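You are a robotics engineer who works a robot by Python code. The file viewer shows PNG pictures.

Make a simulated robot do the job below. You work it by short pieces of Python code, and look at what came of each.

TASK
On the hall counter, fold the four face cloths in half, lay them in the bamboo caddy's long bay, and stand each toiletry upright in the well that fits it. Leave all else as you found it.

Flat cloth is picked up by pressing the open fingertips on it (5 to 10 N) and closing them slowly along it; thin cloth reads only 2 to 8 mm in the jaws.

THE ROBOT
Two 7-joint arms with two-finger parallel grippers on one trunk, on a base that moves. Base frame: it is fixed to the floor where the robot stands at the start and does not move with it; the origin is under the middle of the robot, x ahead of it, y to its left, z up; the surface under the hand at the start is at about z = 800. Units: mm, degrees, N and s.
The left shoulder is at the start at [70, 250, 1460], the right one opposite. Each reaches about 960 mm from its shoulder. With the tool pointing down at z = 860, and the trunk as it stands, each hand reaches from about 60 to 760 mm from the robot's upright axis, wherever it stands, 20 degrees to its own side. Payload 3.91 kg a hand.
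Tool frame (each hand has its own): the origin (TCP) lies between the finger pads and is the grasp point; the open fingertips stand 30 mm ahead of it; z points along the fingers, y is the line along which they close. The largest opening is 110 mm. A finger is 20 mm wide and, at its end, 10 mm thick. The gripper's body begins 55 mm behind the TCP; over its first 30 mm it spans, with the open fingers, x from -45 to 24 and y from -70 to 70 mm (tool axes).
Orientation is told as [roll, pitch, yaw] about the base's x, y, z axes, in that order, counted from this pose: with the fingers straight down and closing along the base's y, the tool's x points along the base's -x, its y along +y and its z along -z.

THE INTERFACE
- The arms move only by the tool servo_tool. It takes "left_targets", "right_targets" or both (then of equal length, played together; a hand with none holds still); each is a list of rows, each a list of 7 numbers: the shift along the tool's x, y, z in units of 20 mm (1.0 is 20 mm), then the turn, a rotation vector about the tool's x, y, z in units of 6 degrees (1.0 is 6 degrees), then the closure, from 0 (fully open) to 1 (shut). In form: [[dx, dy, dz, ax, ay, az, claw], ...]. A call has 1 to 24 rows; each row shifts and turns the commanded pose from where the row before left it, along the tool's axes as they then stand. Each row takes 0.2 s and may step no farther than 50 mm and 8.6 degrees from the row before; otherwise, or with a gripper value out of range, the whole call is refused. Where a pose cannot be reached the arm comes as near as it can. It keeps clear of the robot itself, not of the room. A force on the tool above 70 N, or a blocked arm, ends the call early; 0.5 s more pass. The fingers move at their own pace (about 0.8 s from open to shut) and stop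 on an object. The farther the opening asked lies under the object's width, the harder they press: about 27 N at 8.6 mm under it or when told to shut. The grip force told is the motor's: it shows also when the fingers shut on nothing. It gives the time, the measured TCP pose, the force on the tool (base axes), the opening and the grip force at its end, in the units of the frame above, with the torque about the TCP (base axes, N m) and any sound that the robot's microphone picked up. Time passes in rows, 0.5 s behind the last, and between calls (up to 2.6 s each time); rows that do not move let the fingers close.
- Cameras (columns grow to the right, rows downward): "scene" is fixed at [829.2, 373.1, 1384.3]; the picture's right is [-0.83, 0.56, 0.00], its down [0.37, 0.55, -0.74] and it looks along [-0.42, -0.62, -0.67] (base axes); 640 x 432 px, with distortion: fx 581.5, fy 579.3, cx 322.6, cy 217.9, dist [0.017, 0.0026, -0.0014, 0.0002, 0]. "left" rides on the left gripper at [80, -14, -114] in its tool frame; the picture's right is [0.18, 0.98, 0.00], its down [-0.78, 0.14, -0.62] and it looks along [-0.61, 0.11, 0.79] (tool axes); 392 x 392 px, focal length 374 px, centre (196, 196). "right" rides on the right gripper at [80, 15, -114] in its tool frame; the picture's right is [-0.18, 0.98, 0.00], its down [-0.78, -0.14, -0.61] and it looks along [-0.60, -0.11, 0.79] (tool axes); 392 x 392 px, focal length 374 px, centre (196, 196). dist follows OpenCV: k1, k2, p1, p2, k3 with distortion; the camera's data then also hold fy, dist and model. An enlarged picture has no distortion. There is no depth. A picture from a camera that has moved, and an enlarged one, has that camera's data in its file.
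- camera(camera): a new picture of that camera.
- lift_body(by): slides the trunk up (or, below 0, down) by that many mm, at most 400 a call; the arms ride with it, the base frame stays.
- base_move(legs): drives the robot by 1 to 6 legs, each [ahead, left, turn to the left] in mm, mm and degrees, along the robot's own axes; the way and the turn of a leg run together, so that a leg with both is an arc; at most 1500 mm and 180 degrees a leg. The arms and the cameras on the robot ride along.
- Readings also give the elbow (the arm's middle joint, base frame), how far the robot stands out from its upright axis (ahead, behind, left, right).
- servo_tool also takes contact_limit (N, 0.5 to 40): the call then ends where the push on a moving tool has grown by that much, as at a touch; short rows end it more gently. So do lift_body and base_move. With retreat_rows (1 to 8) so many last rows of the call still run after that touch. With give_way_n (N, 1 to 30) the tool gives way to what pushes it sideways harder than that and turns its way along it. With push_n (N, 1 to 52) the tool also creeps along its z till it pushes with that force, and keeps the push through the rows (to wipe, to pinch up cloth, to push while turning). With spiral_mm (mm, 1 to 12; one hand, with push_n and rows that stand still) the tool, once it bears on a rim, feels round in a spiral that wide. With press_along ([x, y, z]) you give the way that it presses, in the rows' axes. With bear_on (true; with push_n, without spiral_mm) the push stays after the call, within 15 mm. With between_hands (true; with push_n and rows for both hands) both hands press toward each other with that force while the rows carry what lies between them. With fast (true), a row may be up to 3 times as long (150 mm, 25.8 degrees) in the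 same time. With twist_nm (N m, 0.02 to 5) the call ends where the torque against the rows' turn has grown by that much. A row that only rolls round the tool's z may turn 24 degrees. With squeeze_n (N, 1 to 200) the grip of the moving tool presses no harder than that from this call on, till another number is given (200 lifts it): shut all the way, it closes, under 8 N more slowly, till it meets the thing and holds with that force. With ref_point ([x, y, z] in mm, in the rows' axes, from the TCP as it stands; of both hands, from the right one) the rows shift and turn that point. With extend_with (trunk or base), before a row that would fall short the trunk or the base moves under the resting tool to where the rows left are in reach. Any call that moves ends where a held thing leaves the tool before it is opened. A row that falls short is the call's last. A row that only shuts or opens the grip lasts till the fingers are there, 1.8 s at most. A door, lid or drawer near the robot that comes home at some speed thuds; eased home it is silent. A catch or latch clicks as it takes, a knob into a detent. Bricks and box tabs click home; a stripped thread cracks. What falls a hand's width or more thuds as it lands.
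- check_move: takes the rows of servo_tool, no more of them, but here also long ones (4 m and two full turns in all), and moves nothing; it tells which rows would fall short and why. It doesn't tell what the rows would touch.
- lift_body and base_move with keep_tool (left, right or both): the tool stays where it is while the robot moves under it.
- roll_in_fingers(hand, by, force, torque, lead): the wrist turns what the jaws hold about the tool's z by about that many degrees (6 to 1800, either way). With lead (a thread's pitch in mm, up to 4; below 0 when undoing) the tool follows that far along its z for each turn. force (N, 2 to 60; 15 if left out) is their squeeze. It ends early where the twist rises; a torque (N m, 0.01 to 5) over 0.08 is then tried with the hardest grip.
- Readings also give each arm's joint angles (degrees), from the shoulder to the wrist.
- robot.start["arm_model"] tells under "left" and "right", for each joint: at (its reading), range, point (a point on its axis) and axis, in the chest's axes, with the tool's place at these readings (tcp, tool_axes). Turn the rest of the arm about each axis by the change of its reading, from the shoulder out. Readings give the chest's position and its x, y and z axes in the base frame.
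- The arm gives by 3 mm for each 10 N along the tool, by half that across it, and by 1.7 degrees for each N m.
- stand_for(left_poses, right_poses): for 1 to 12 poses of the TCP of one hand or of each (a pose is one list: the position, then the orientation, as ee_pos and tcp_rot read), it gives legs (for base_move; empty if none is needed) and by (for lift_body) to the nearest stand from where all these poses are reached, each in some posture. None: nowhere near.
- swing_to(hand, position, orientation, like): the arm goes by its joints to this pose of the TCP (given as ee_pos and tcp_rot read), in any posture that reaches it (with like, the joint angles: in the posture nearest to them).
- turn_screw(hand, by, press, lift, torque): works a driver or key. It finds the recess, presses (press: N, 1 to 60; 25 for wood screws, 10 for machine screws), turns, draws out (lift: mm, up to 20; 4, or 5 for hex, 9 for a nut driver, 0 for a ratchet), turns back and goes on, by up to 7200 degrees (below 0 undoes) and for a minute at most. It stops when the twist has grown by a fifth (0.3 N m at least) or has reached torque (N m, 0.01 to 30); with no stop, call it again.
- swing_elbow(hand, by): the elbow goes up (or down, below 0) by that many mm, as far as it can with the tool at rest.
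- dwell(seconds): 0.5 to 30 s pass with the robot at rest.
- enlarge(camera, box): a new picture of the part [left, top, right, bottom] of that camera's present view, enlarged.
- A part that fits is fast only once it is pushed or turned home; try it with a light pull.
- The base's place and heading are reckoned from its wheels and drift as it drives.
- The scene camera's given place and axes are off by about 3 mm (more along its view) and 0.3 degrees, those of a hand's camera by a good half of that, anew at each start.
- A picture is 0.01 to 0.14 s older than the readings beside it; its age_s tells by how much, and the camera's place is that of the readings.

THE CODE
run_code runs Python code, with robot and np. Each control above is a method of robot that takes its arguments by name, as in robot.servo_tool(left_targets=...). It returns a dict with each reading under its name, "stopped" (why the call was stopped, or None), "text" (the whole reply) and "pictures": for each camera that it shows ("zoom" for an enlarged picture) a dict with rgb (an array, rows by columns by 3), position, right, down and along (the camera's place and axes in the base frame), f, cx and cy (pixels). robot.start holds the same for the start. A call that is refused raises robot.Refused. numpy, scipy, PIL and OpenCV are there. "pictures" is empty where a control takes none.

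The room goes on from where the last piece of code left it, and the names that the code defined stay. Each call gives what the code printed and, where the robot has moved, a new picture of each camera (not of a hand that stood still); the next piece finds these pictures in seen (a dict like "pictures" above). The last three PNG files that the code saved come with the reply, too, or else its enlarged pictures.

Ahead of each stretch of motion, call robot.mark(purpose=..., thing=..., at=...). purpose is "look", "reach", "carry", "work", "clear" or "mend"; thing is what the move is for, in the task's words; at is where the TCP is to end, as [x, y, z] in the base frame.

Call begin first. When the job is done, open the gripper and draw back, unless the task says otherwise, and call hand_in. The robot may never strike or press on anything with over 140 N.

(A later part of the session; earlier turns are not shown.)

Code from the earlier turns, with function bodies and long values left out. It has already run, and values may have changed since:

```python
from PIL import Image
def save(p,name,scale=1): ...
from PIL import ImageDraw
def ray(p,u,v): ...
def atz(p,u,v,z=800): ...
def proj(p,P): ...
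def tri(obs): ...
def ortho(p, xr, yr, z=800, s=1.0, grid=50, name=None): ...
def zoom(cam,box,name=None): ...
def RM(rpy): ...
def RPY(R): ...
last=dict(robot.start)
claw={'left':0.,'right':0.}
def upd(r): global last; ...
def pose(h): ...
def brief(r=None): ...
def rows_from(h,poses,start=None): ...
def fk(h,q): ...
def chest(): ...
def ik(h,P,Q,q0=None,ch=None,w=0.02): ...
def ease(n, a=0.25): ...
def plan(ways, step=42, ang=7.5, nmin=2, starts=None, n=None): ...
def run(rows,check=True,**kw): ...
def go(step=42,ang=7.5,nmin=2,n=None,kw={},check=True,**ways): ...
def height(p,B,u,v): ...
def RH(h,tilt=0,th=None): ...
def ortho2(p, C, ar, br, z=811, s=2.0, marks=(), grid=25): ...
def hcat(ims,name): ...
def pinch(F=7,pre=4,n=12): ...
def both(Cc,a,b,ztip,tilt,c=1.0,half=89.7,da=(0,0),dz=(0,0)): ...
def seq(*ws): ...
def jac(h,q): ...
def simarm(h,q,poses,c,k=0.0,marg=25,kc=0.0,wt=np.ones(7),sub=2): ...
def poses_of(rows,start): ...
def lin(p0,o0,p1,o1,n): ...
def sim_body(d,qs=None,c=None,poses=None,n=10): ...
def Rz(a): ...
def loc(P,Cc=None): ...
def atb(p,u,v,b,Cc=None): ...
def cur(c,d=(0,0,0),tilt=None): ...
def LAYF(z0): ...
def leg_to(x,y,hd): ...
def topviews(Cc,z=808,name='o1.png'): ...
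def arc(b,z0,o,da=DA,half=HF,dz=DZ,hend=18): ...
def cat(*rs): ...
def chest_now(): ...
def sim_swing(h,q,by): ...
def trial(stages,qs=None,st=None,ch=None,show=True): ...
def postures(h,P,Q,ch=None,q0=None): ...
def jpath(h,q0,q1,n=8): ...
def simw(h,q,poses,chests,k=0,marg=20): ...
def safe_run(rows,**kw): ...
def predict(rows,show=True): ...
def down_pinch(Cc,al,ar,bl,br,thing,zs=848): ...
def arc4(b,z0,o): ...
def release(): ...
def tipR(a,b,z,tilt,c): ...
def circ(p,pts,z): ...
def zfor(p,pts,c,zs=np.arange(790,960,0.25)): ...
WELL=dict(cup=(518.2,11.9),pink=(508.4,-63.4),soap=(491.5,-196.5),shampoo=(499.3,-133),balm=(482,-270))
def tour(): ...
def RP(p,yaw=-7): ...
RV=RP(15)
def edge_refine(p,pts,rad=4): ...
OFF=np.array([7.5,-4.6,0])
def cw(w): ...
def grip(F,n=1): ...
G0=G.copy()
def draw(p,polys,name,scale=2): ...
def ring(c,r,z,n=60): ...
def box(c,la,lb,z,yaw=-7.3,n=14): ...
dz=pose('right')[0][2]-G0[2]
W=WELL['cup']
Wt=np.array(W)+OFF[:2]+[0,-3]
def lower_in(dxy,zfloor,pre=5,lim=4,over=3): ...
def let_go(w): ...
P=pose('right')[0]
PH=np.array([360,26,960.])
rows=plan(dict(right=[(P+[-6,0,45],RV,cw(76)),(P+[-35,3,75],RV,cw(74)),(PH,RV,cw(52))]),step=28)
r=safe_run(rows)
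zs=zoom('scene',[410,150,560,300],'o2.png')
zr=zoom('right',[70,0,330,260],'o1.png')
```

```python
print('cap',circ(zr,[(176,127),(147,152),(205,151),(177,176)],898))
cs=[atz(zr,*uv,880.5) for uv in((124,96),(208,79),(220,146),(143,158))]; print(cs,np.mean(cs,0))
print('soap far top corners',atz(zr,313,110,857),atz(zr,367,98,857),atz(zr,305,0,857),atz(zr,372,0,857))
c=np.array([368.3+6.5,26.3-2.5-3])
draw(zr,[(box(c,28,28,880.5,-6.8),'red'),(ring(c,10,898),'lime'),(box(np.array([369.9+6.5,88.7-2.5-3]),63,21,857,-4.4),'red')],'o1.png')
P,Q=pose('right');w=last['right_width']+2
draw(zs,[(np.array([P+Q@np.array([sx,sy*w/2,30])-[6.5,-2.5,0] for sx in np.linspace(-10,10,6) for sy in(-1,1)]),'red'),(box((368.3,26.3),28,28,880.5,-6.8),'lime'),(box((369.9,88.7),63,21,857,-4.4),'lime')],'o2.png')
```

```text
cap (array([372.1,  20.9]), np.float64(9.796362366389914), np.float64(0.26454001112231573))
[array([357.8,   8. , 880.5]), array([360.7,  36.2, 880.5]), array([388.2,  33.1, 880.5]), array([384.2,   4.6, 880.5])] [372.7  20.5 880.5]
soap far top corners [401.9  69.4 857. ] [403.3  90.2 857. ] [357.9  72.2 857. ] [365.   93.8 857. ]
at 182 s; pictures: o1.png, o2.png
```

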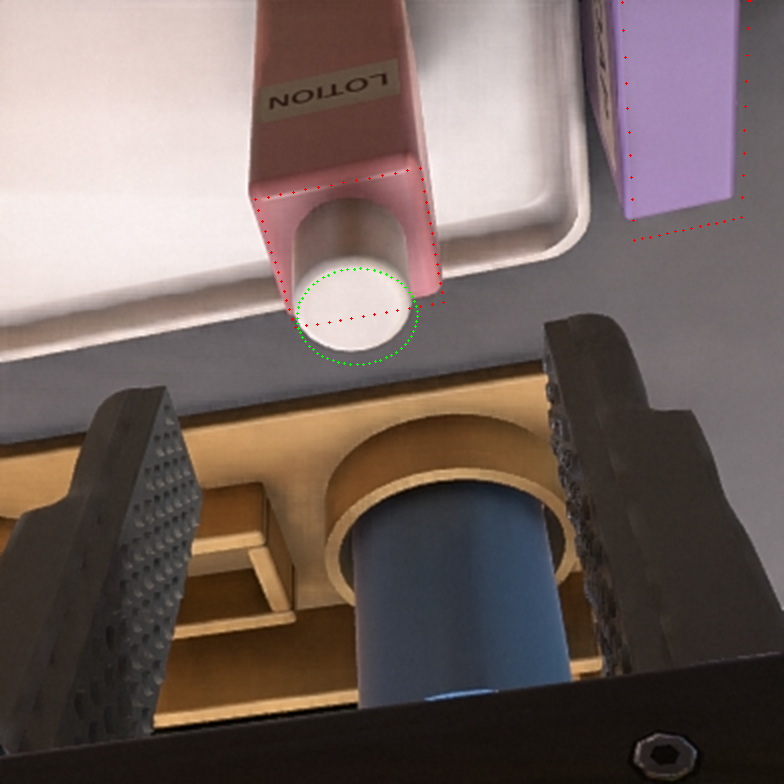

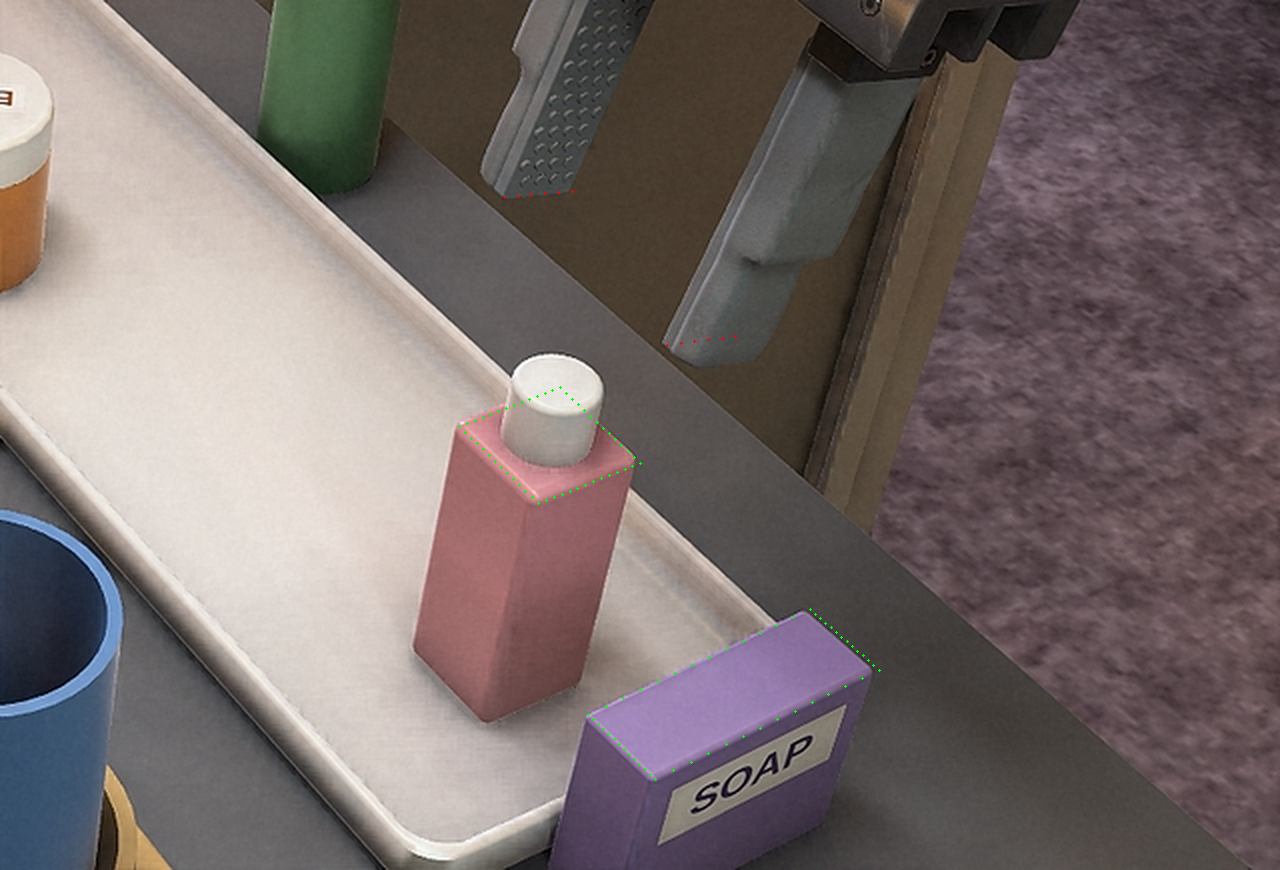

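```python
G=np.array([370.5,24,878.])
robot.mark(purpose='reach',thing='pink lotion bottle (toiletry)',at=G.tolist())
r=safe_run(plan(dict(right=[(G+[-4,0,40],RV,cw(50)),(G,RV,cw(48))]),step=20)); brief(r)
if not r['stopped']:
    r=grip(10); brief(r)
    G0=pose('right')[0].copy()
    if 22<last['right_width']<31:
        T=G0+[140.1,-89.1,4]
        robot.mark(purpose='carry',thing='pink lotion bottle (toiletry)',at=T.tolist())
        r=safe_run(plan(dict(right=[(G0+[0,0,25],RV,1),(G0+[25,-35,48],RV,1),(T+[-50,6,45],RV,1),(T+[0,0,33],RV,1)]),step=24)); brief(r)
zs=zoom('scene',[280,175,410,305],'o2.png'); zr=zoom('right',[70,0,330,260],'o1.png')
```

```text
right n 6 elbow end [ -27.  -88. 1105.] b -90 -87 min z 1105 q end [-11.  -1. -32.  95. -13. -73.  27.] margins [ 53.  22. 114.  36. 149.  32. 145.]
t 183.8 stopped None base [15.4, 140.1, -13.3] chest [21.1, 139.3, 1500.6]
  left [479.0, 370.3, 1000.3] [11.8, 0.0, -66.9] F [-0.2, -0.1, -0.2] w 109.5 g 0.0 q [-13.1, 21.7, -5.6, 118.0, 10.8, -93.7, -39.6] el [116.0, 523.1, 1134.1]
  right [369.8, 23.1, 877.8] [0.0, -14.9, -7.1] F [-0.2, -0.2, -0.3] w 49.2 g 0.1 q [-11.3, -0.6, -32.4, 95.6, -13.3, -72.9, 27.0] el [-28.0, -92.1, 1106.0]
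  > right joints allow a turn about the tool's z of: [30.0, -300.0]
  > stops so far: 2
t 185.9 stopped None base [15.4, 140.1, -13.3] chest [21.1, 139.2, 1500.6]
  left [479.2, 370.2, 1000.2] [11.8, 0.0, -66.9] F [-0.2, 0.0, -0.2] w 109.5 g 0.0 q [-13.1, 21.7, -5.6, 118.0, 10.8, -93.7, -39.6] el [116.0, 523.1, 1134.1]
  right [370.2, 23.4, 878.3] [0.1, -14.8, -7.1] F [0.2, -0.7, 1.8] w 29.7 g 8.1 q [-11.3, -0.7, -32.3, 95.6, -13.2, -73.0, 26.9] el [-28.0, -91.0, 1105.9]
  > right joints allow a turn about the tool's z of: [30.0, -300.0]
  > stops so far: 2
right n 11 elbow end [  97. -126. 1107.] b -121 -92 min z 1101 q end [  7.  -0. -24.  85.  -2. -78.  18.] margins [ 55.  22. 115.  42. 151.  34. 145.]
t 188.7 stopped None base [15.4, 140.1, -13.3] chest [22.0, 139.1, 1500.8]
  left [479.0, 370.2, 1000.4] [11.8, 0.0, -66.9] F [-0.2, 0.0, -0.1] w 109.5 g 0.1 q [-13.3, 21.8, -5.5, 118.1, 10.8, -93.7, -39.6] el [115.1, 522.9, 1133.9]
  right [510.0, -66.3, 914.9] [0.0, -14.8, -6.9] F [-0.2, -0.1, -1.1] w 29.7 g 8.0 q [6.7, -0.5, -23.6, 85.8, -2.1, -77.8, 17.4] el [95.2, -124.9, 1106.2]
  > right joints allow a turn about the tool's z of: [40.0, -280.0]
  > stops so far: 2
at 189 s; pictures: scene, right, o2.png, o1.png
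```

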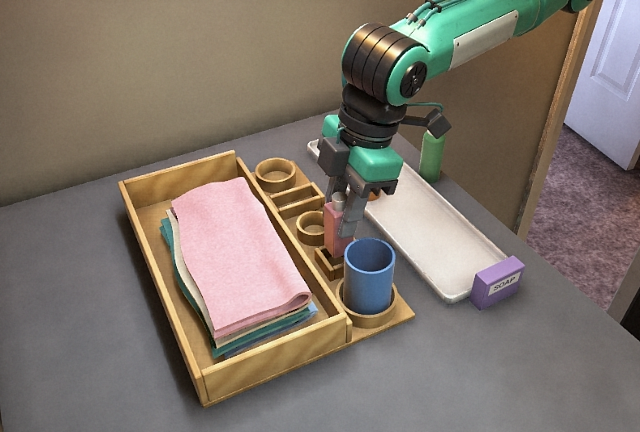

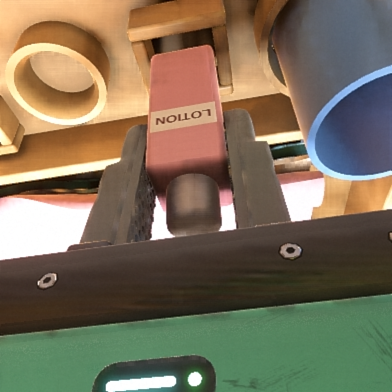

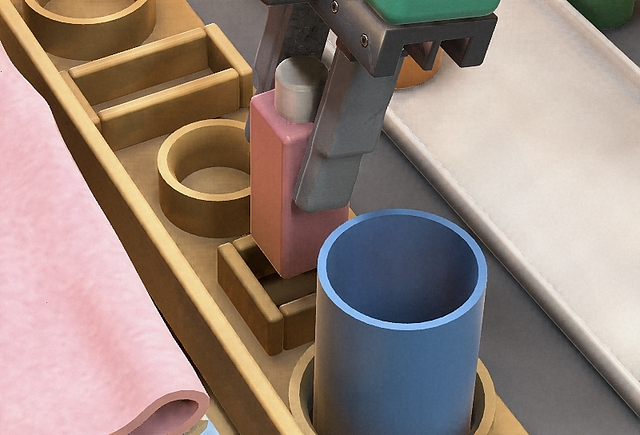

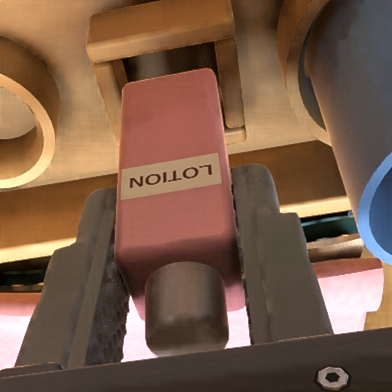

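```python
dz=pose('right')[0][2]-G0[2]; W=np.array(WELL['pink']); print(dz)
draw(zs,[(box(W,28.5,28.5,809+dz),'red'),(box(W,28.5,28.5,880.5+dz),'red'),(box(W,34,34,834),'lime'),(box(W,46,46,834),'lime')],'o2.png')
Wt=W+[4.2,-2.7-3]
draw(zr,[(box(Wt,28.5,28.5,809+dz),'red'),(box(Wt,34,34,834),'lime'),(box(Wt,46,46,834),'lime'),(ring(np.array(WELL['shampoo'])+[4.2,-5.7],25,834),'lime')],'o1.png')
print([atz(zs,*uv,809+dz) for uv in((250,234),(283,279))],[atz(zr,*uv,809+dz) for uv in((122,83),(216,66))])
```

```text
36.60000000000002
[array([520.3, -79. , 845.6]), array([523.7, -51.4, 845.6])] [array([496.6, -81.1, 845.6]), array([500.4, -52.1, 845.6])]
at 189 s; pictures: o2.png, o1.png
```

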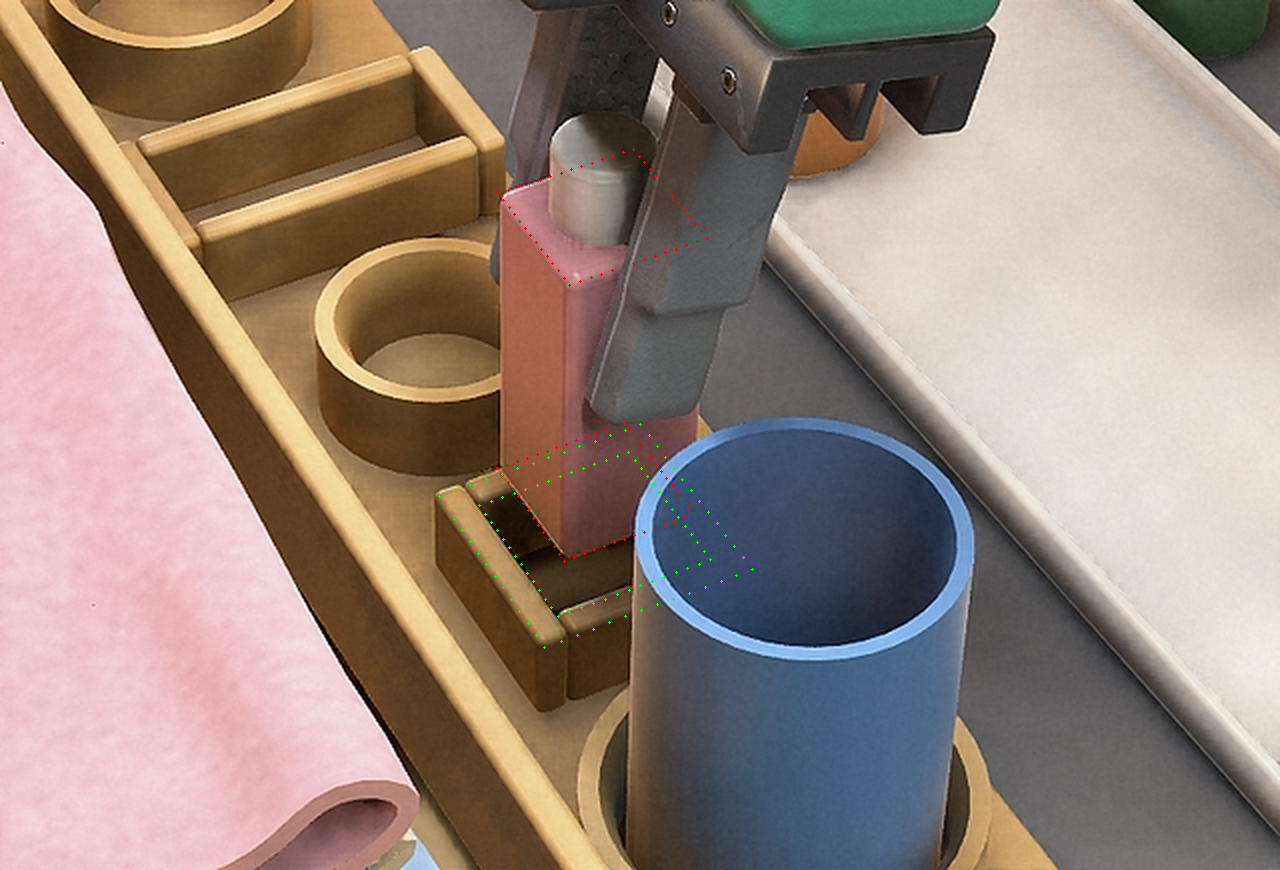

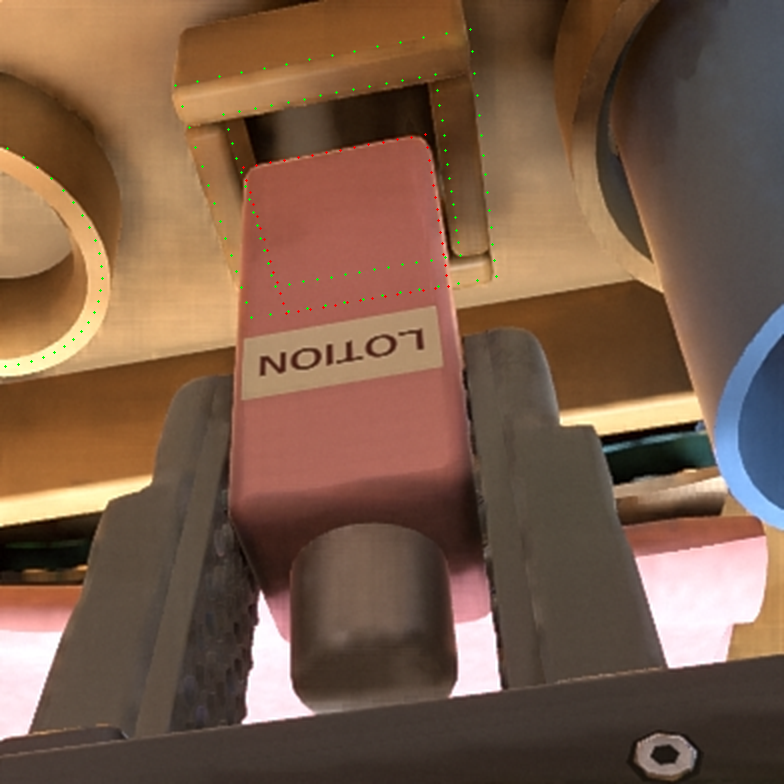

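```python
r=lower_in((0,0),G0[2]+4)
seated=abs(pose('right')[0][2]-(G0[2]+4))<3.5
if seated:
    P=pose('right')[0]
    robot.mark(purpose='clear',thing='pink lotion bottle (toiletry)',at=(P+[-12,0,65]).tolist())
    r=let_go(42); print(last['right_width'])
    RS=RP(15,-4.6); PH=np.array([360,87,935.])
    rows=plan(dict(right=[(P+[-8,1,45],RV,cw(42)),(P+[-45,15,72],RV,cw(44)),(np.array([385,50,950]),RS,cw(48)),(PH,RS,cw(48))]),step=30)
    robot.mark(purpose='reach',thing='soap (toiletry)',at=PH.tolist())
    r=safe_run(rows); brief(r)
    zs=zoom('scene',[430,170,580,320],'o2.png'); zr=zoom('right',[70,0,330,260],'o1.png')
```

```text
STOPPED stopped in row 9 (right hand): the force on the tool changed by as much as was asked; the commanded pose now lies on the row's line, as far along as the tool got
t 191.1 stopped stopped in row 9 (right hand): the force on the tool changed by as much as was asked; the commanded pose now lies on the row's line, as far along as the tool got base [15.4, 140.1, -13.3] chest [22.2, 139.1, 1500.7]
  left [479.3, 370.1, 1000.3] [11.8, 0.0, -66.9] F [-0.3, 0.0, -0.1] w 109.5 g 0.0 q [-13.2, 21.8, -5.6, 118.1, 10.8, -93.7, -39.6] el [115.1, 522.9, 1133.9]
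  right [509.9, -66.5, 882.9] [0.2, -15.4, -7.0] F [-0.3, -0.2, -1.1] w 29.7 g 8.3 q [6.7, -0.6, -23.6, 80.9, -2.3, -72.3, 17.7] el [94.0, -123.8, 1106.0]
  > right joints allow a turn about the tool's z of: [30.0, -280.0]
  > stops so far: 2
  > stopped in row 9 (right hand): the force on the tool changed by as much as was asked; the commanded pose now lies on the row's line, as far along as the tool got
z vs floor 0.6000000000000227
41.7
right n 12 elbow end [ -28.  -58. 1109.] b -113 -61 min z 1101 q end [-12.  -5. -39. 101. -18. -81.  28.] margins [ 54.  18. 108.  41. 146.  30. 144.]
t 194.5 stopped None base [15.4, 140.1, -13.3] chest [21.0, 139.7, 1500.6]
  left [479.1, 370.4, 1000.3] [11.8, 0.0, -66.9] F [-0.1, 0.2, 0.1] w 109.5 g 0.0 q [-13.1, 21.7, -5.6, 118.0, 10.8, -93.7, -39.6] el [116.1, 523.1, 1133.9]
  right [360.3, 89.2, 934.8] [-0.3, -14.9, -4.7] F [-0.4, -0.2, -0.5] w 47.7 g 0.1 q [-12.6, -5.4, -38.8, 101.1, -19.3, -81.2, 28.1] el [-29.0, -55.9, 1109.9]
  > right joints allow a turn about the tool's z of: [10.0, -300.0]
  > stops so far: 2
at 195 s; pictures: scene, right, o2.png, o1.png
```

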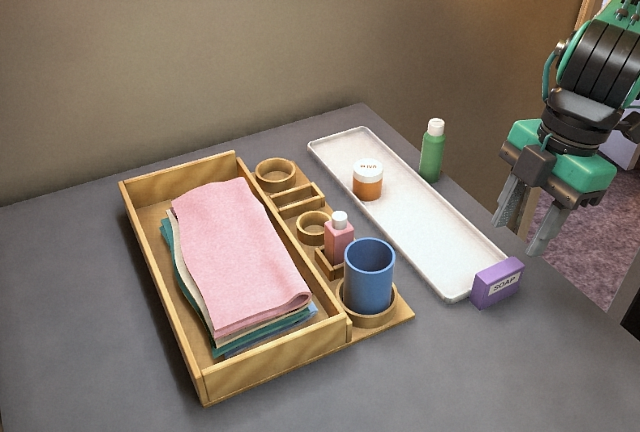

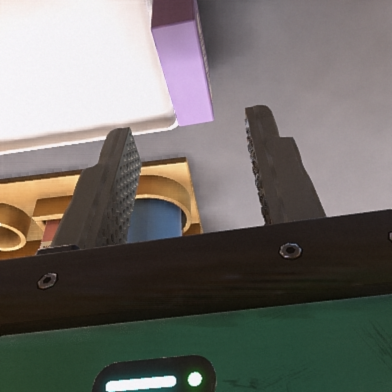

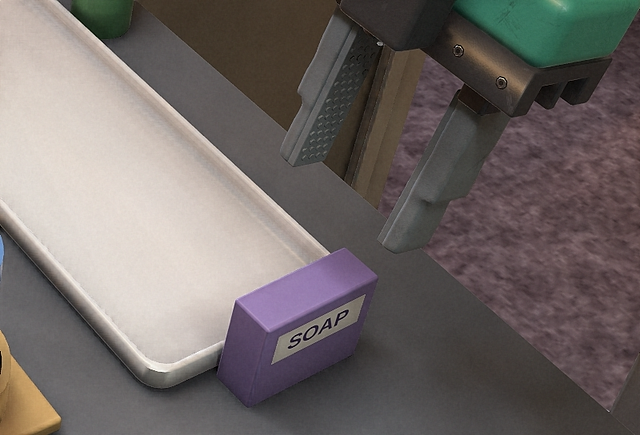

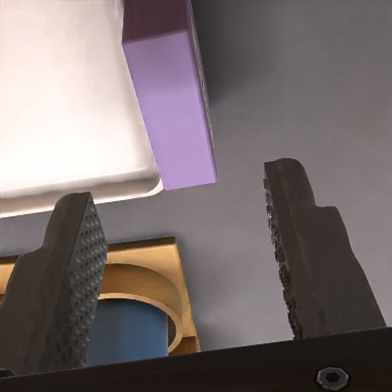

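```python
for zz in(855,857,859):
    cs=[atz(zr,*uv,zz) for uv in((122,43),(190,28),(217,182),(164,190))]; print(zz,np.mean(cs,0),[np.linalg.norm(cs[i]-cs[i-1]).round(1) for i in range(4)],np.degrees(np.arctan2(*(cs[2]+cs[3]-cs[0]-cs[1])[[1,0]])))
cs=[atz(zs,*uv,857) for uv in((236,300),(344,248),(378,277),(268,334))]; print(np.mean(cs,0),[np.linalg.norm(cs[i]-cs[i-1]).round(1) for i in range(4)],np.degrees(np.arctan2(*(cs[0]+cs[3]-cs[2]-cs[1])[[1,0]])))
```

```text
855 [372.4  83.9 855. ] [np.float64(61.7), np.float64(21.5), np.float64(62.5), np.float64(21.1)] -4.86635252415008
857 [371.   84.3 857. ] [np.float64(60.9), np.float64(21.2), np.float64(61.8), np.float64(20.9)] -4.866352524150105
859 [369.6  84.6 859. ] [np.float64(60.2), np.float64(21.0), np.float64(61.0), np.float64(20.6)] -4.866352524150084
[371.4  88.8 857. ] [np.float64(21.4), np.float64(61.6), np.float64(20.3), np.float64(63.2)] -3.634162320233544
at 195 s; pictures: none, as the robot has not moved
```

```python
RS=RP(15,-4.5)
G=np.array([368,87.3,866.])
robot.mark(purpose='reach',thing='soap (toiletry)',at=G.tolist())
r=safe_run(plan(dict(right=[(G+[-3,0,35],RS,cw(44)),(G,RS,cw(40))]),step=20)); brief(r)
if not r['stopped']:
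    r=grip(6); brief(r)
    G0=pose('right')[0].copy()
    if 16<last['right_width']<25:
        RV=RP(15,-7.3); T=np.array([491.5,-198.8,G0[2]+7])
        robot.mark(purpose='carry',thing='soap (toiletry)',at=T.tolist())
        r=safe_run(plan(dict(right=[(G0+[0,0,30],RS,1),(G0+[15,-50,68],RS,1),(np.array([430,-150,G0[2]+70]),RV,1),(T+[-12,3,52],RV,1),(T+[0,0,33],RV,1)]),step=28)); brief(r)
zs=zoom('scene',[240,130,370,260],'o2.png'); zr=zoom('right',[70,0,330,260],'o1.png')
```

```text
right n 5 elbow end [ -14.  -60. 1107.] b -62 -58 min z 1107 q end [-10.  -5. -37.  89. -18. -71.  30.] margins [ 54.  18. 109.  45. 145.  35. 142.]
t 196.0 stopped None base [15.4, 140.1, -13.3] chest [21.1, 139.5, 1500.6]
  left [479.1, 370.3, 1000.3] [11.8, 0.0, -66.9] F [-0.2, -0.1, -0.1] w 109.5 g 0.0 q [-13.1, 21.7, -5.6, 118.0, 10.8, -93.7, -39.6] el [116.1, 523.1, 1133.9]
  right [368.4, 86.7, 866.8] [0.0, -15.1, -4.8] F [-0.2, -0.3, 0.1] w 40.8 g 0.1 q [-10.7, -5.2, -37.1, 89.6, -18.1, -71.0, 30.1] el [-15.8, -60.1, 1108.1]
  > right joints allow a turn about the tool's z of: [10.0, -300.0]
  > stops so far: 2
t 197.5 stopped None base [15.4, 140.1, -13.3] chest [21.2, 139.6, 1500.6]
  left [479.2, 370.4, 1000.3] [11.8, 0.0, -66.9] F [-0.2, 0.1, 0.0] w 109.5 g 0.1 q [-13.1, 21.7, -5.6, 118.0, 10.8, -93.7, -39.6] el [116.1, 523.1, 1133.9]
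  right [368.2, 86.6, 866.4] [0.1, -14.9, -4.4] F [-0.3, 0.1, -0.4] w 21.6 g 6.0 q [-10.6, -5.1, -37.1, 89.6, -17.7, -71.0, 29.7] el [-16.0, -60.9, 1106.9]
  > right joints allow a turn about the tool's z of: [10.0, -300.0]
  > stops so far: 2
right n 17 elbow end [  73. -199. 1111.] b -192 -60 min z 1102 q end [  6.  10. -16.  86.   9. -75.   9.] margins [ 55.  18. 110.  40. 146.  33. 143.]
t 201.4 stopped None base [15.4, 140.1, -13.3] chest [22.1, 138.4, 1501.1]
  left [479.0, 369.7, 1000.5] [11.8, 0.1, -66.9] F [-0.1, 0.0, -0.2] w 109.5 g 0.0 q [-13.3, 21.8, -5.6, 118.1, 10.8, -93.6, -39.6] el [115.0, 523.0, 1133.8]
  right [490.3, -199.7, 906.6] [0.1, -15.1, -7.5] F [-0.4, 0.0, -0.6] w 21.6 g 5.1 q [5.7, 10.6, -16.1, 87.5, 9.3, -75.0, 9.7] el [68.9, -200.8, 1111.0]
  > right joints allow a turn about the tool's z of: [80.0, -270.0]
  > stops so far: 2
at 201 s; pictures: scene, right, o2.png, o1.png
```

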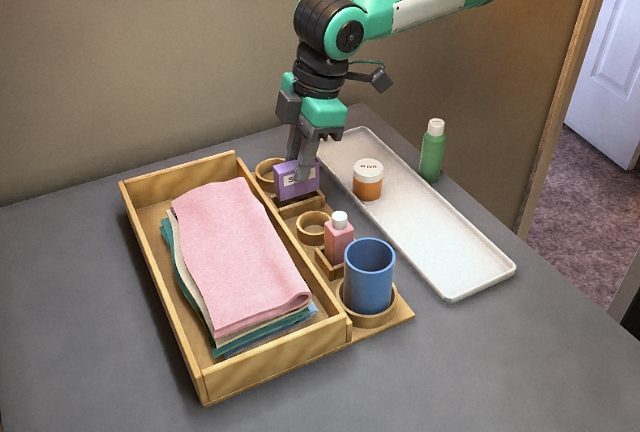

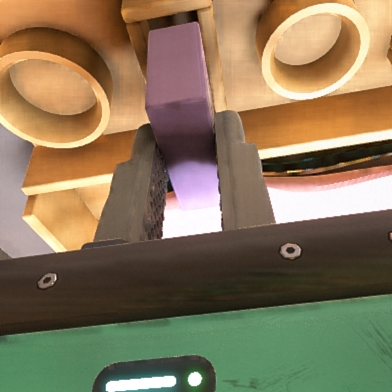

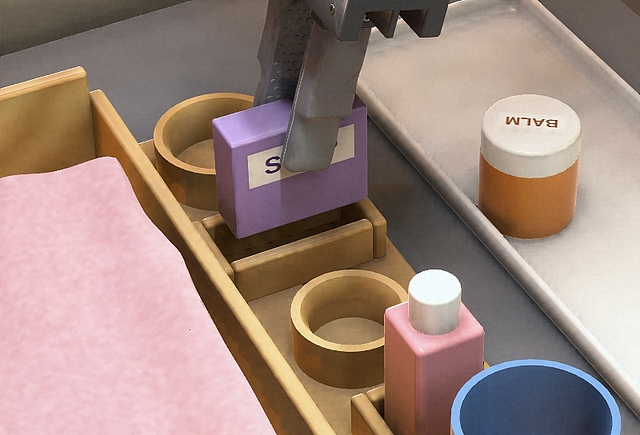

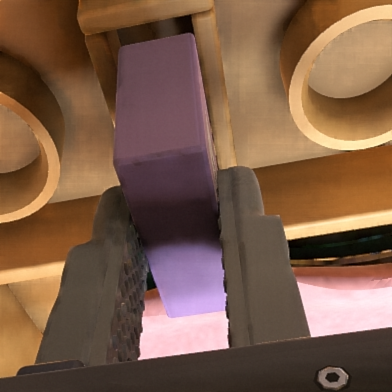

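```python
dz=pose('right')[0][2]-G0[2]; W=np.array(WELL['soap']); print(dz)
draw(zs,[(box(W,62,21,806+dz,n=20),'red'),(box(W,62,21,857+dz,n=20),'red'),(box(W,67,27,834,n=20),'lime')],'o2.png')
Wt=W+[4.5,-6.5]
draw(zr,[(box(Wt,62,21,806+dz),'red'),(box(Wt,62,21,857+dz),'red'),(box(Wt,67,27,834),'lime'),(ring(np.array(WELL['shampoo'])+[4.5,-6.5],26,834),'lime'),(ring(np.array(WELL['balm'])+[4.5,-6.5],32,834),'lime')],'o1.png')
```

```text
40.200000000000045
at 201 s; pictures: o2.png, o1.png
```

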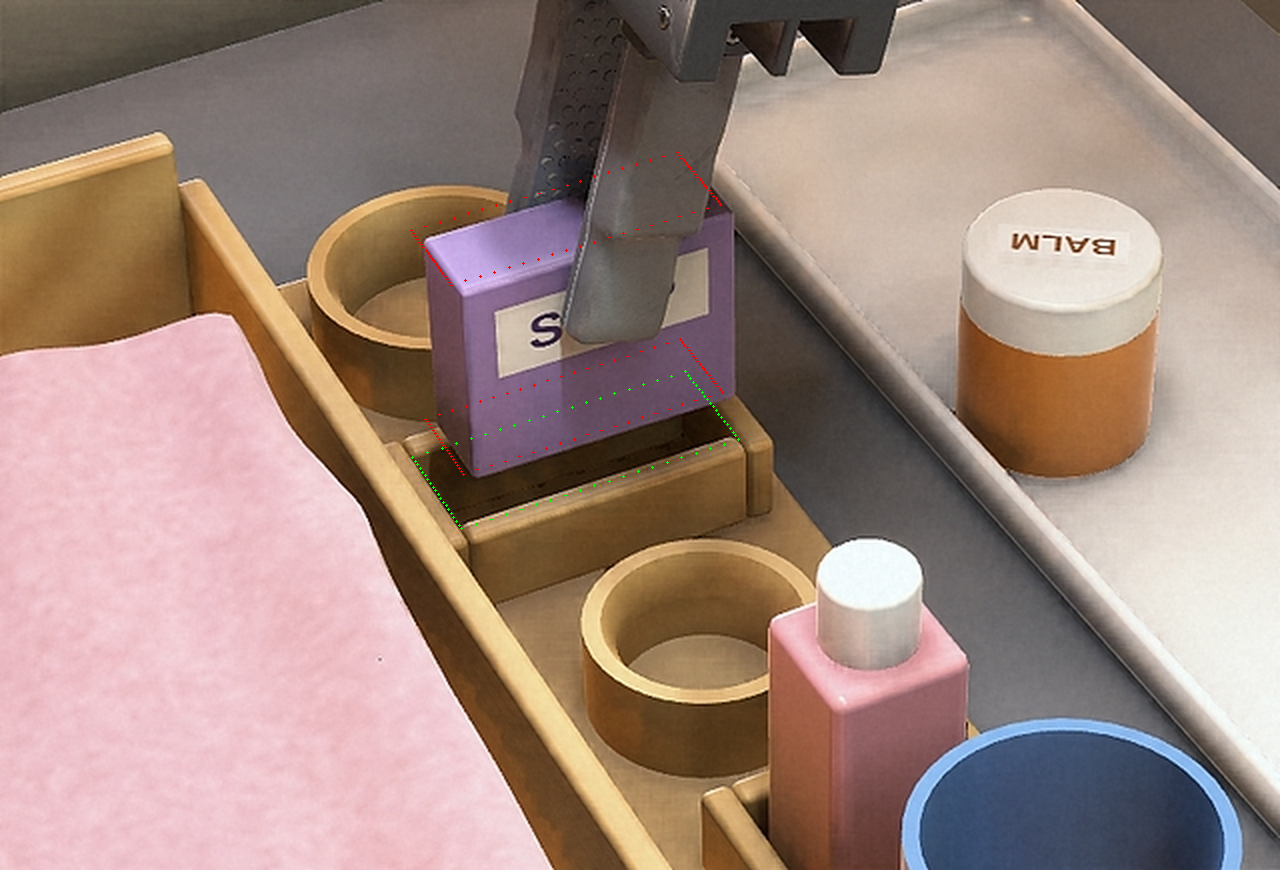

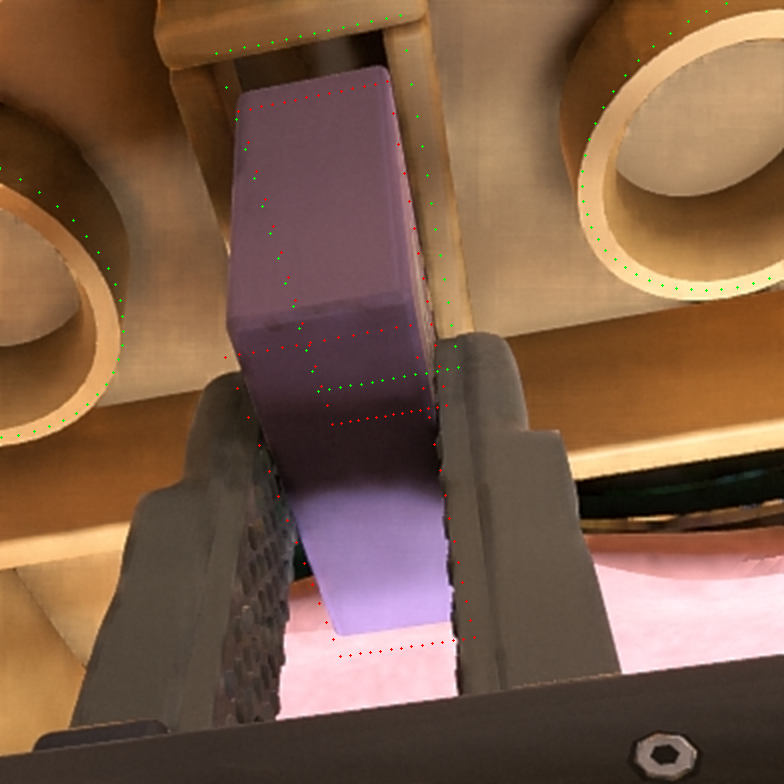

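```python
r=lower_in((3.0,-1.3),G0[2]+7,lim=3.5)
seated=abs(pose('right')[0][2]-(G0[2]+7))<3.5
if seated:
    P=pose('right')[0]
    robot.mark(purpose='clear',thing='soap (toiletry)',at=(P+[-12,0,55]).tolist())
    r=let_go(36); print(last['right_width'])
    PH=np.array([262,-150,972.])
    rows=plan(dict(right=[(P+[-8,1,40],RV,cw(36)),(P+[-60,15,85],RV,cw(46)),(PH,RV,cw(58))]),step=32)
    robot.mark(purpose='reach',thing='shampoo bottle (toiletry)',at=PH.tolist())
    r=safe_run(rows); brief(r)
    zs=zoom('scene',[370,50,520,200],'o2.png'); zr=zoom('right',[70,0,330,260],'o1.png')
```

```text
STOPPED stopped in row 9 (right hand): the force on the tool changed by as much as was asked; the commanded pose now lies on the row's line, as far along as the tool got
t 203.8 stopped stopped in row 9 (right hand): the force on the tool changed by as much as was asked; the commanded pose now lies on the row's line, as far along as the tool got base [15.5, 140.1, -13.3] chest [22.4, 138.2, 1501.0]
  left [479.4, 369.4, 1000.4] [11.8, 0.1, -66.9] F [-0.4, 0.1, 0.0] w 109.5 g 0.0 q [-13.2, 21.7, -5.6, 118.1, 10.8, -93.7, -39.6] el [115.0, 523.0, 1133.8]
  right [493.3, -201.0, 874.8] [0.1, -15.1, -7.5] F [-0.6, -0.3, -0.7] w 21.9 g 5.6 q [6.4, 9.9, -16.4, 81.7, 9.0, -70.1, 9.1] el [75.0, -197.0, 1111.0]
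  > right joints allow a turn about the tool's z of: [80.0, -270.0]
  > stops so far: 2
  > stopped in row 9 (right hand): the force on the tool changed by as much as was asked; the commanded pose now lies on the row's line, as far along as the tool got
z vs floor 1.3999999999999773
35.7
right n 12 elbow end [-154. -196. 1153.] b -213 -188 min z 1110 q end [-28.  18. -15. 125.   4. -79.  16.] margins [ 38.  33. 131.  19. 154.  31. 156.]
t 207.9 stopped None base [15.5, 140.1, -13.3] chest [19.9, 138.7, 1500.8]
  left [478.7, 369.6, 1000.6] [11.8, 0.1, -66.9] F [-0.2, 0.0, -0.1] w 109.5 g 0.1 q [-13.1, 21.7, -5.6, 117.9, 10.8, -93.7, -39.6] el [116.1, 522.8, 1134.0]
  right [261.4, -151.0, 972.3] [0.0, -15.2, -7.1] F [-0.5, -0.3, 0.0] w 57.6 g 0.1 q [-27.8, 18.0, -14.9, 125.2, 4.1, -78.8, 16.2] el [-156.0, -199.0, 1154.0]
  > right joints allow a turn about the tool's z of: [60.0, -290.0]
  > stops so far: 2
at 208 s; pictures: scene, right, o2.png, o1.png
```

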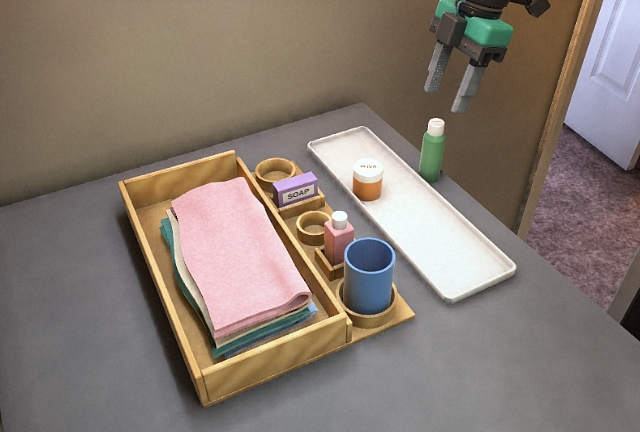

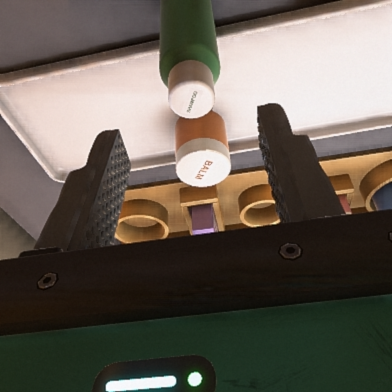

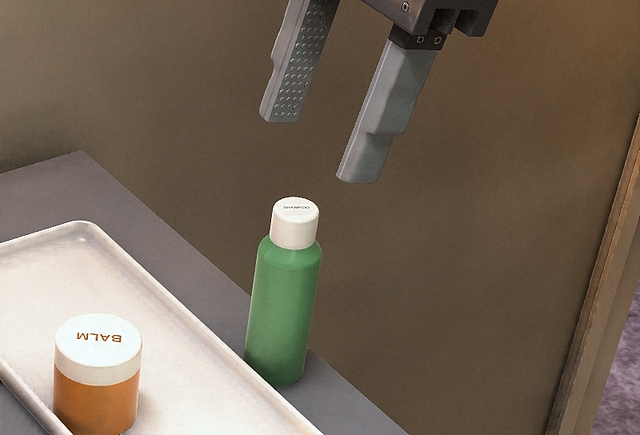

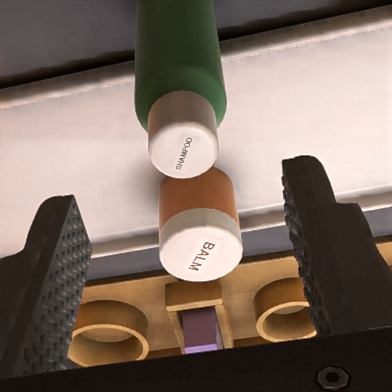

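```python
for zz in(906,908,910,912):
    a=circ(zr,[(183,121),(148,150),(218,149),(183,179)],zz); b=circ(zs,[(296,197),(272,209),(320,209),(296,222)],zz); print(zz,a,b,a[0]+[0,3]-b[0])
print('base',circ(zs,[(245,355),(255,376),(275,386),(292,384),(304,370)],806))
print('balm',circ(zr,[(201,224),(160,254),(243,252),(201,282)],857),circ(zs,[(98,314),(55,339),(142,339),(98,366)],857))
P,Q=pose('right');w=last['right_width']+2
draw(zs,[(np.array([P+Q@np.array([sx,sy*w/2,30])-[7,-4,0] for sx in np.linspace(-10,10,6) for sy in(-1,1)]),'red'),(ring((268,-147.5),17,806),'lime'),(ring((268,-147.5),17,885),'lime'),(ring((268,-147.5),12,909),'lime')],'o2.png')
```

```text
906 (array([ 276.9, -155.6]), np.float64(12.060395307447582), np.float64(0.16048547392325752)) (array([ 265.5, -151.4]), np.float64(12.310149311507763), np.float64(0.2244365524180747)) [11.4 -1.2]
908 (array([ 275.4, -155.2]), np.float64(11.904576246627162), np.float64(0.15841201818762762)) (array([ 267.9, -149.2]), np.float64(12.258674716855744), np.float64(0.22349807634922314)) [ 7.5 -3. ]
910 (array([ 273.8, -154.8]), np.float64(11.748757185806891), np.float64(0.15633856245186095)) (array([ 270.3, -147. ]), np.float64(12.207200122198028), np.float64(0.22255960027374577)) [ 3.6 -4.7]
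912 (array([ 272.3, -154.4]), np.float64(11.59293812498677), np.float64(0.15426510671897198)) (array([ 272.6, -144.8]), np.float64(12.155725527543522), np.float64(0.2216211241999737)) [-0.3 -6.5]
base (array([ 267.4, -148.1]), np.float64(17.233133875953317), np.float64(2.1057633418227386))
balm (array([ 385.2, -177.5]), np.float64(23.4088908543412), np.float64(0.6620561131858942)) (array([ 377.5, -170.2]), np.float64(22.55473121959875), np.float64(0.07783073032054233))
at 208 s; pictures: o2.png
```

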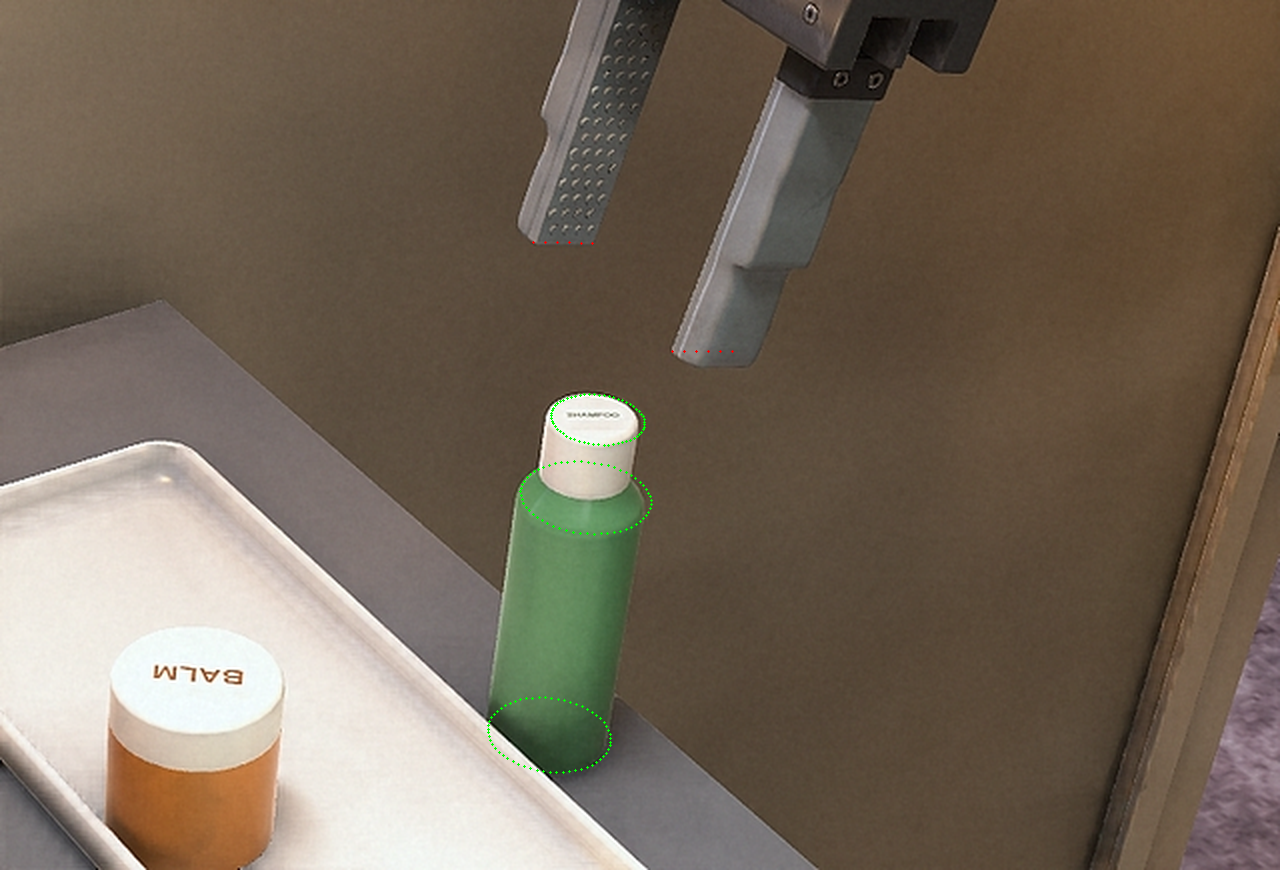

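```python
G=np.array([272.6,-152,875.])
robot.mark(purpose='reach',thing='shampoo bottle (toiletry)',at=G.tolist())
r=safe_run(plan(dict(right=[(G+[-4,0,48],RV,cw(56)),(G,RV,cw(52))]),step=22)); brief(r)
if not r['stopped']:
    r=grip(10); brief(r)
    G0=pose('right')[0].copy()
    if 27<last['right_width']<38:
        T=np.array([502.3,-135.7,G0[2]+7.5])
        robot.mark(purpose='carry',thing='shampoo bottle (toiletry)',at=T.tolist())
        r=safe_run(plan(dict(right=[(G0+[0,0,32],RV,1),(G0+[45,8,72],RV,1),(T+[-60,2,64],RV,1),(T+[-10,0,48],RV,1),(T+[0,0,33],RV,1)]),step=28)); brief(r)
zs=zoom('scene',[255,140,385,270],'o2.png'); zr=zoom('right',[70,0,330,260],'o1.png')
dz=pose('right')[0][2]-G0[2]; W=np.array(WELL['shampoo']); print(dz)
draw(zs,[(ring(W,16.5,806+dz),'red'),(ring(W,16.5,885+dz),'red'),(ring(W,26,834),'lime')],'o2.png')
Wt=W+[5.5,-6.3]
draw(zr,[(ring(Wt,16.5,806+dz),'red'),(ring(Wt,26,834),'lime'),(ring(Wt,21,834),'lime')],'o1.png')
```

```text
right n 6 elbow end [-135. -187. 1141.] b -214 -202 min z 1141 q end [-24.  16. -17. 108.   3. -66.  16.] margins [ 39.  39. 130.  21. 160.  37. 156.]
t 209.5 stopped None base [15.4, 140.1, -13.3] chest [20.4, 138.8, 1500.8]
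  left [479.0, 369.7, 1000.5] [11.8, 0.1, -66.9] F [-0.2, -0.1, -0.2] w 109.5 g 0.0 q [-13.1, 21.7, -5.6, 117.9, 10.8, -93.7, -39.6] el [116.1, 522.8, 1134.0]
  right [272.5, -151.9, 874.9] [0.0, -14.8, -7.1] F [-0.5, -0.4, -0.1] w 51.6 g 0.0 q [-24.6, 15.9, -16.6, 108.4, 2.9, -65.8, 15.5] el [-134.8, -187.9, 1142.0]
  > right joints allow a turn about the tool's z of: [60.0, -290.0]
  > stops so far: 2
t 211.4 stopped None base [15.4, 140.1, -13.3] chest [20.3, 138.6, 1500.8]
  left [479.0, 369.6, 1000.5] [11.8, 0.1, -66.9] F [-0.3, 0.0, -0.2] w 109.5 g 0.0 q [-13.1, 21.7, -5.6, 117.9, 10.8, -93.7, -39.6] el [116.1, 522.8, 1134.0]
  right [272.3, -151.6, 875.4] [-0.3, -14.8, -7.0] F [0.6, -0.6, 1.5] w 33.0 g 7.9 q [-24.7, 15.8, -16.7, 108.5, 2.5, -65.9, 15.5] el [-136.0, -188.0, 1142.1]
  > right joints allow a turn about the tool's z of: [60.0, -290.0]
  > stops so far: 2
right n 13 elbow end [  85. -164. 1108.] b -206 -153 min z 1104 q end [  7.   5. -20.  87.   4. -77.  13.] margins [ 41.  28. 127.  27. 160.  32. 156.]
t 214.4 stopped None base [15.4, 140.1, -13.3] chest [22.1, 138.7, 1500.9]
  left [479.0, 370.0, 1000.4] [11.8, 0.1, -66.9] F [-0.2, 0.2, 0.0] w 109.5 g 0.1 q [-13.3, 21.8, -5.5, 118.1, 10.8, -93.6, -39.6] el [115.0, 523.0, 1134.0]
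  right [502.8, -137.2, 915.6] [0.3, -15.1, -7.7] F [-0.3, -0.1, -1.0] w 33.0 g 8.7 q [6.3, 5.3, -19.3, 87.9, 3.9, -77.2, 13.5] el [82.1, -165.1, 1107.1]
  > right joints allow a turn about the tool's z of: [50.0, -270.0]
  > stops so far: 2
40.200000000000045
at 214 s; pictures: scene, right, o2.png, o1.png
```

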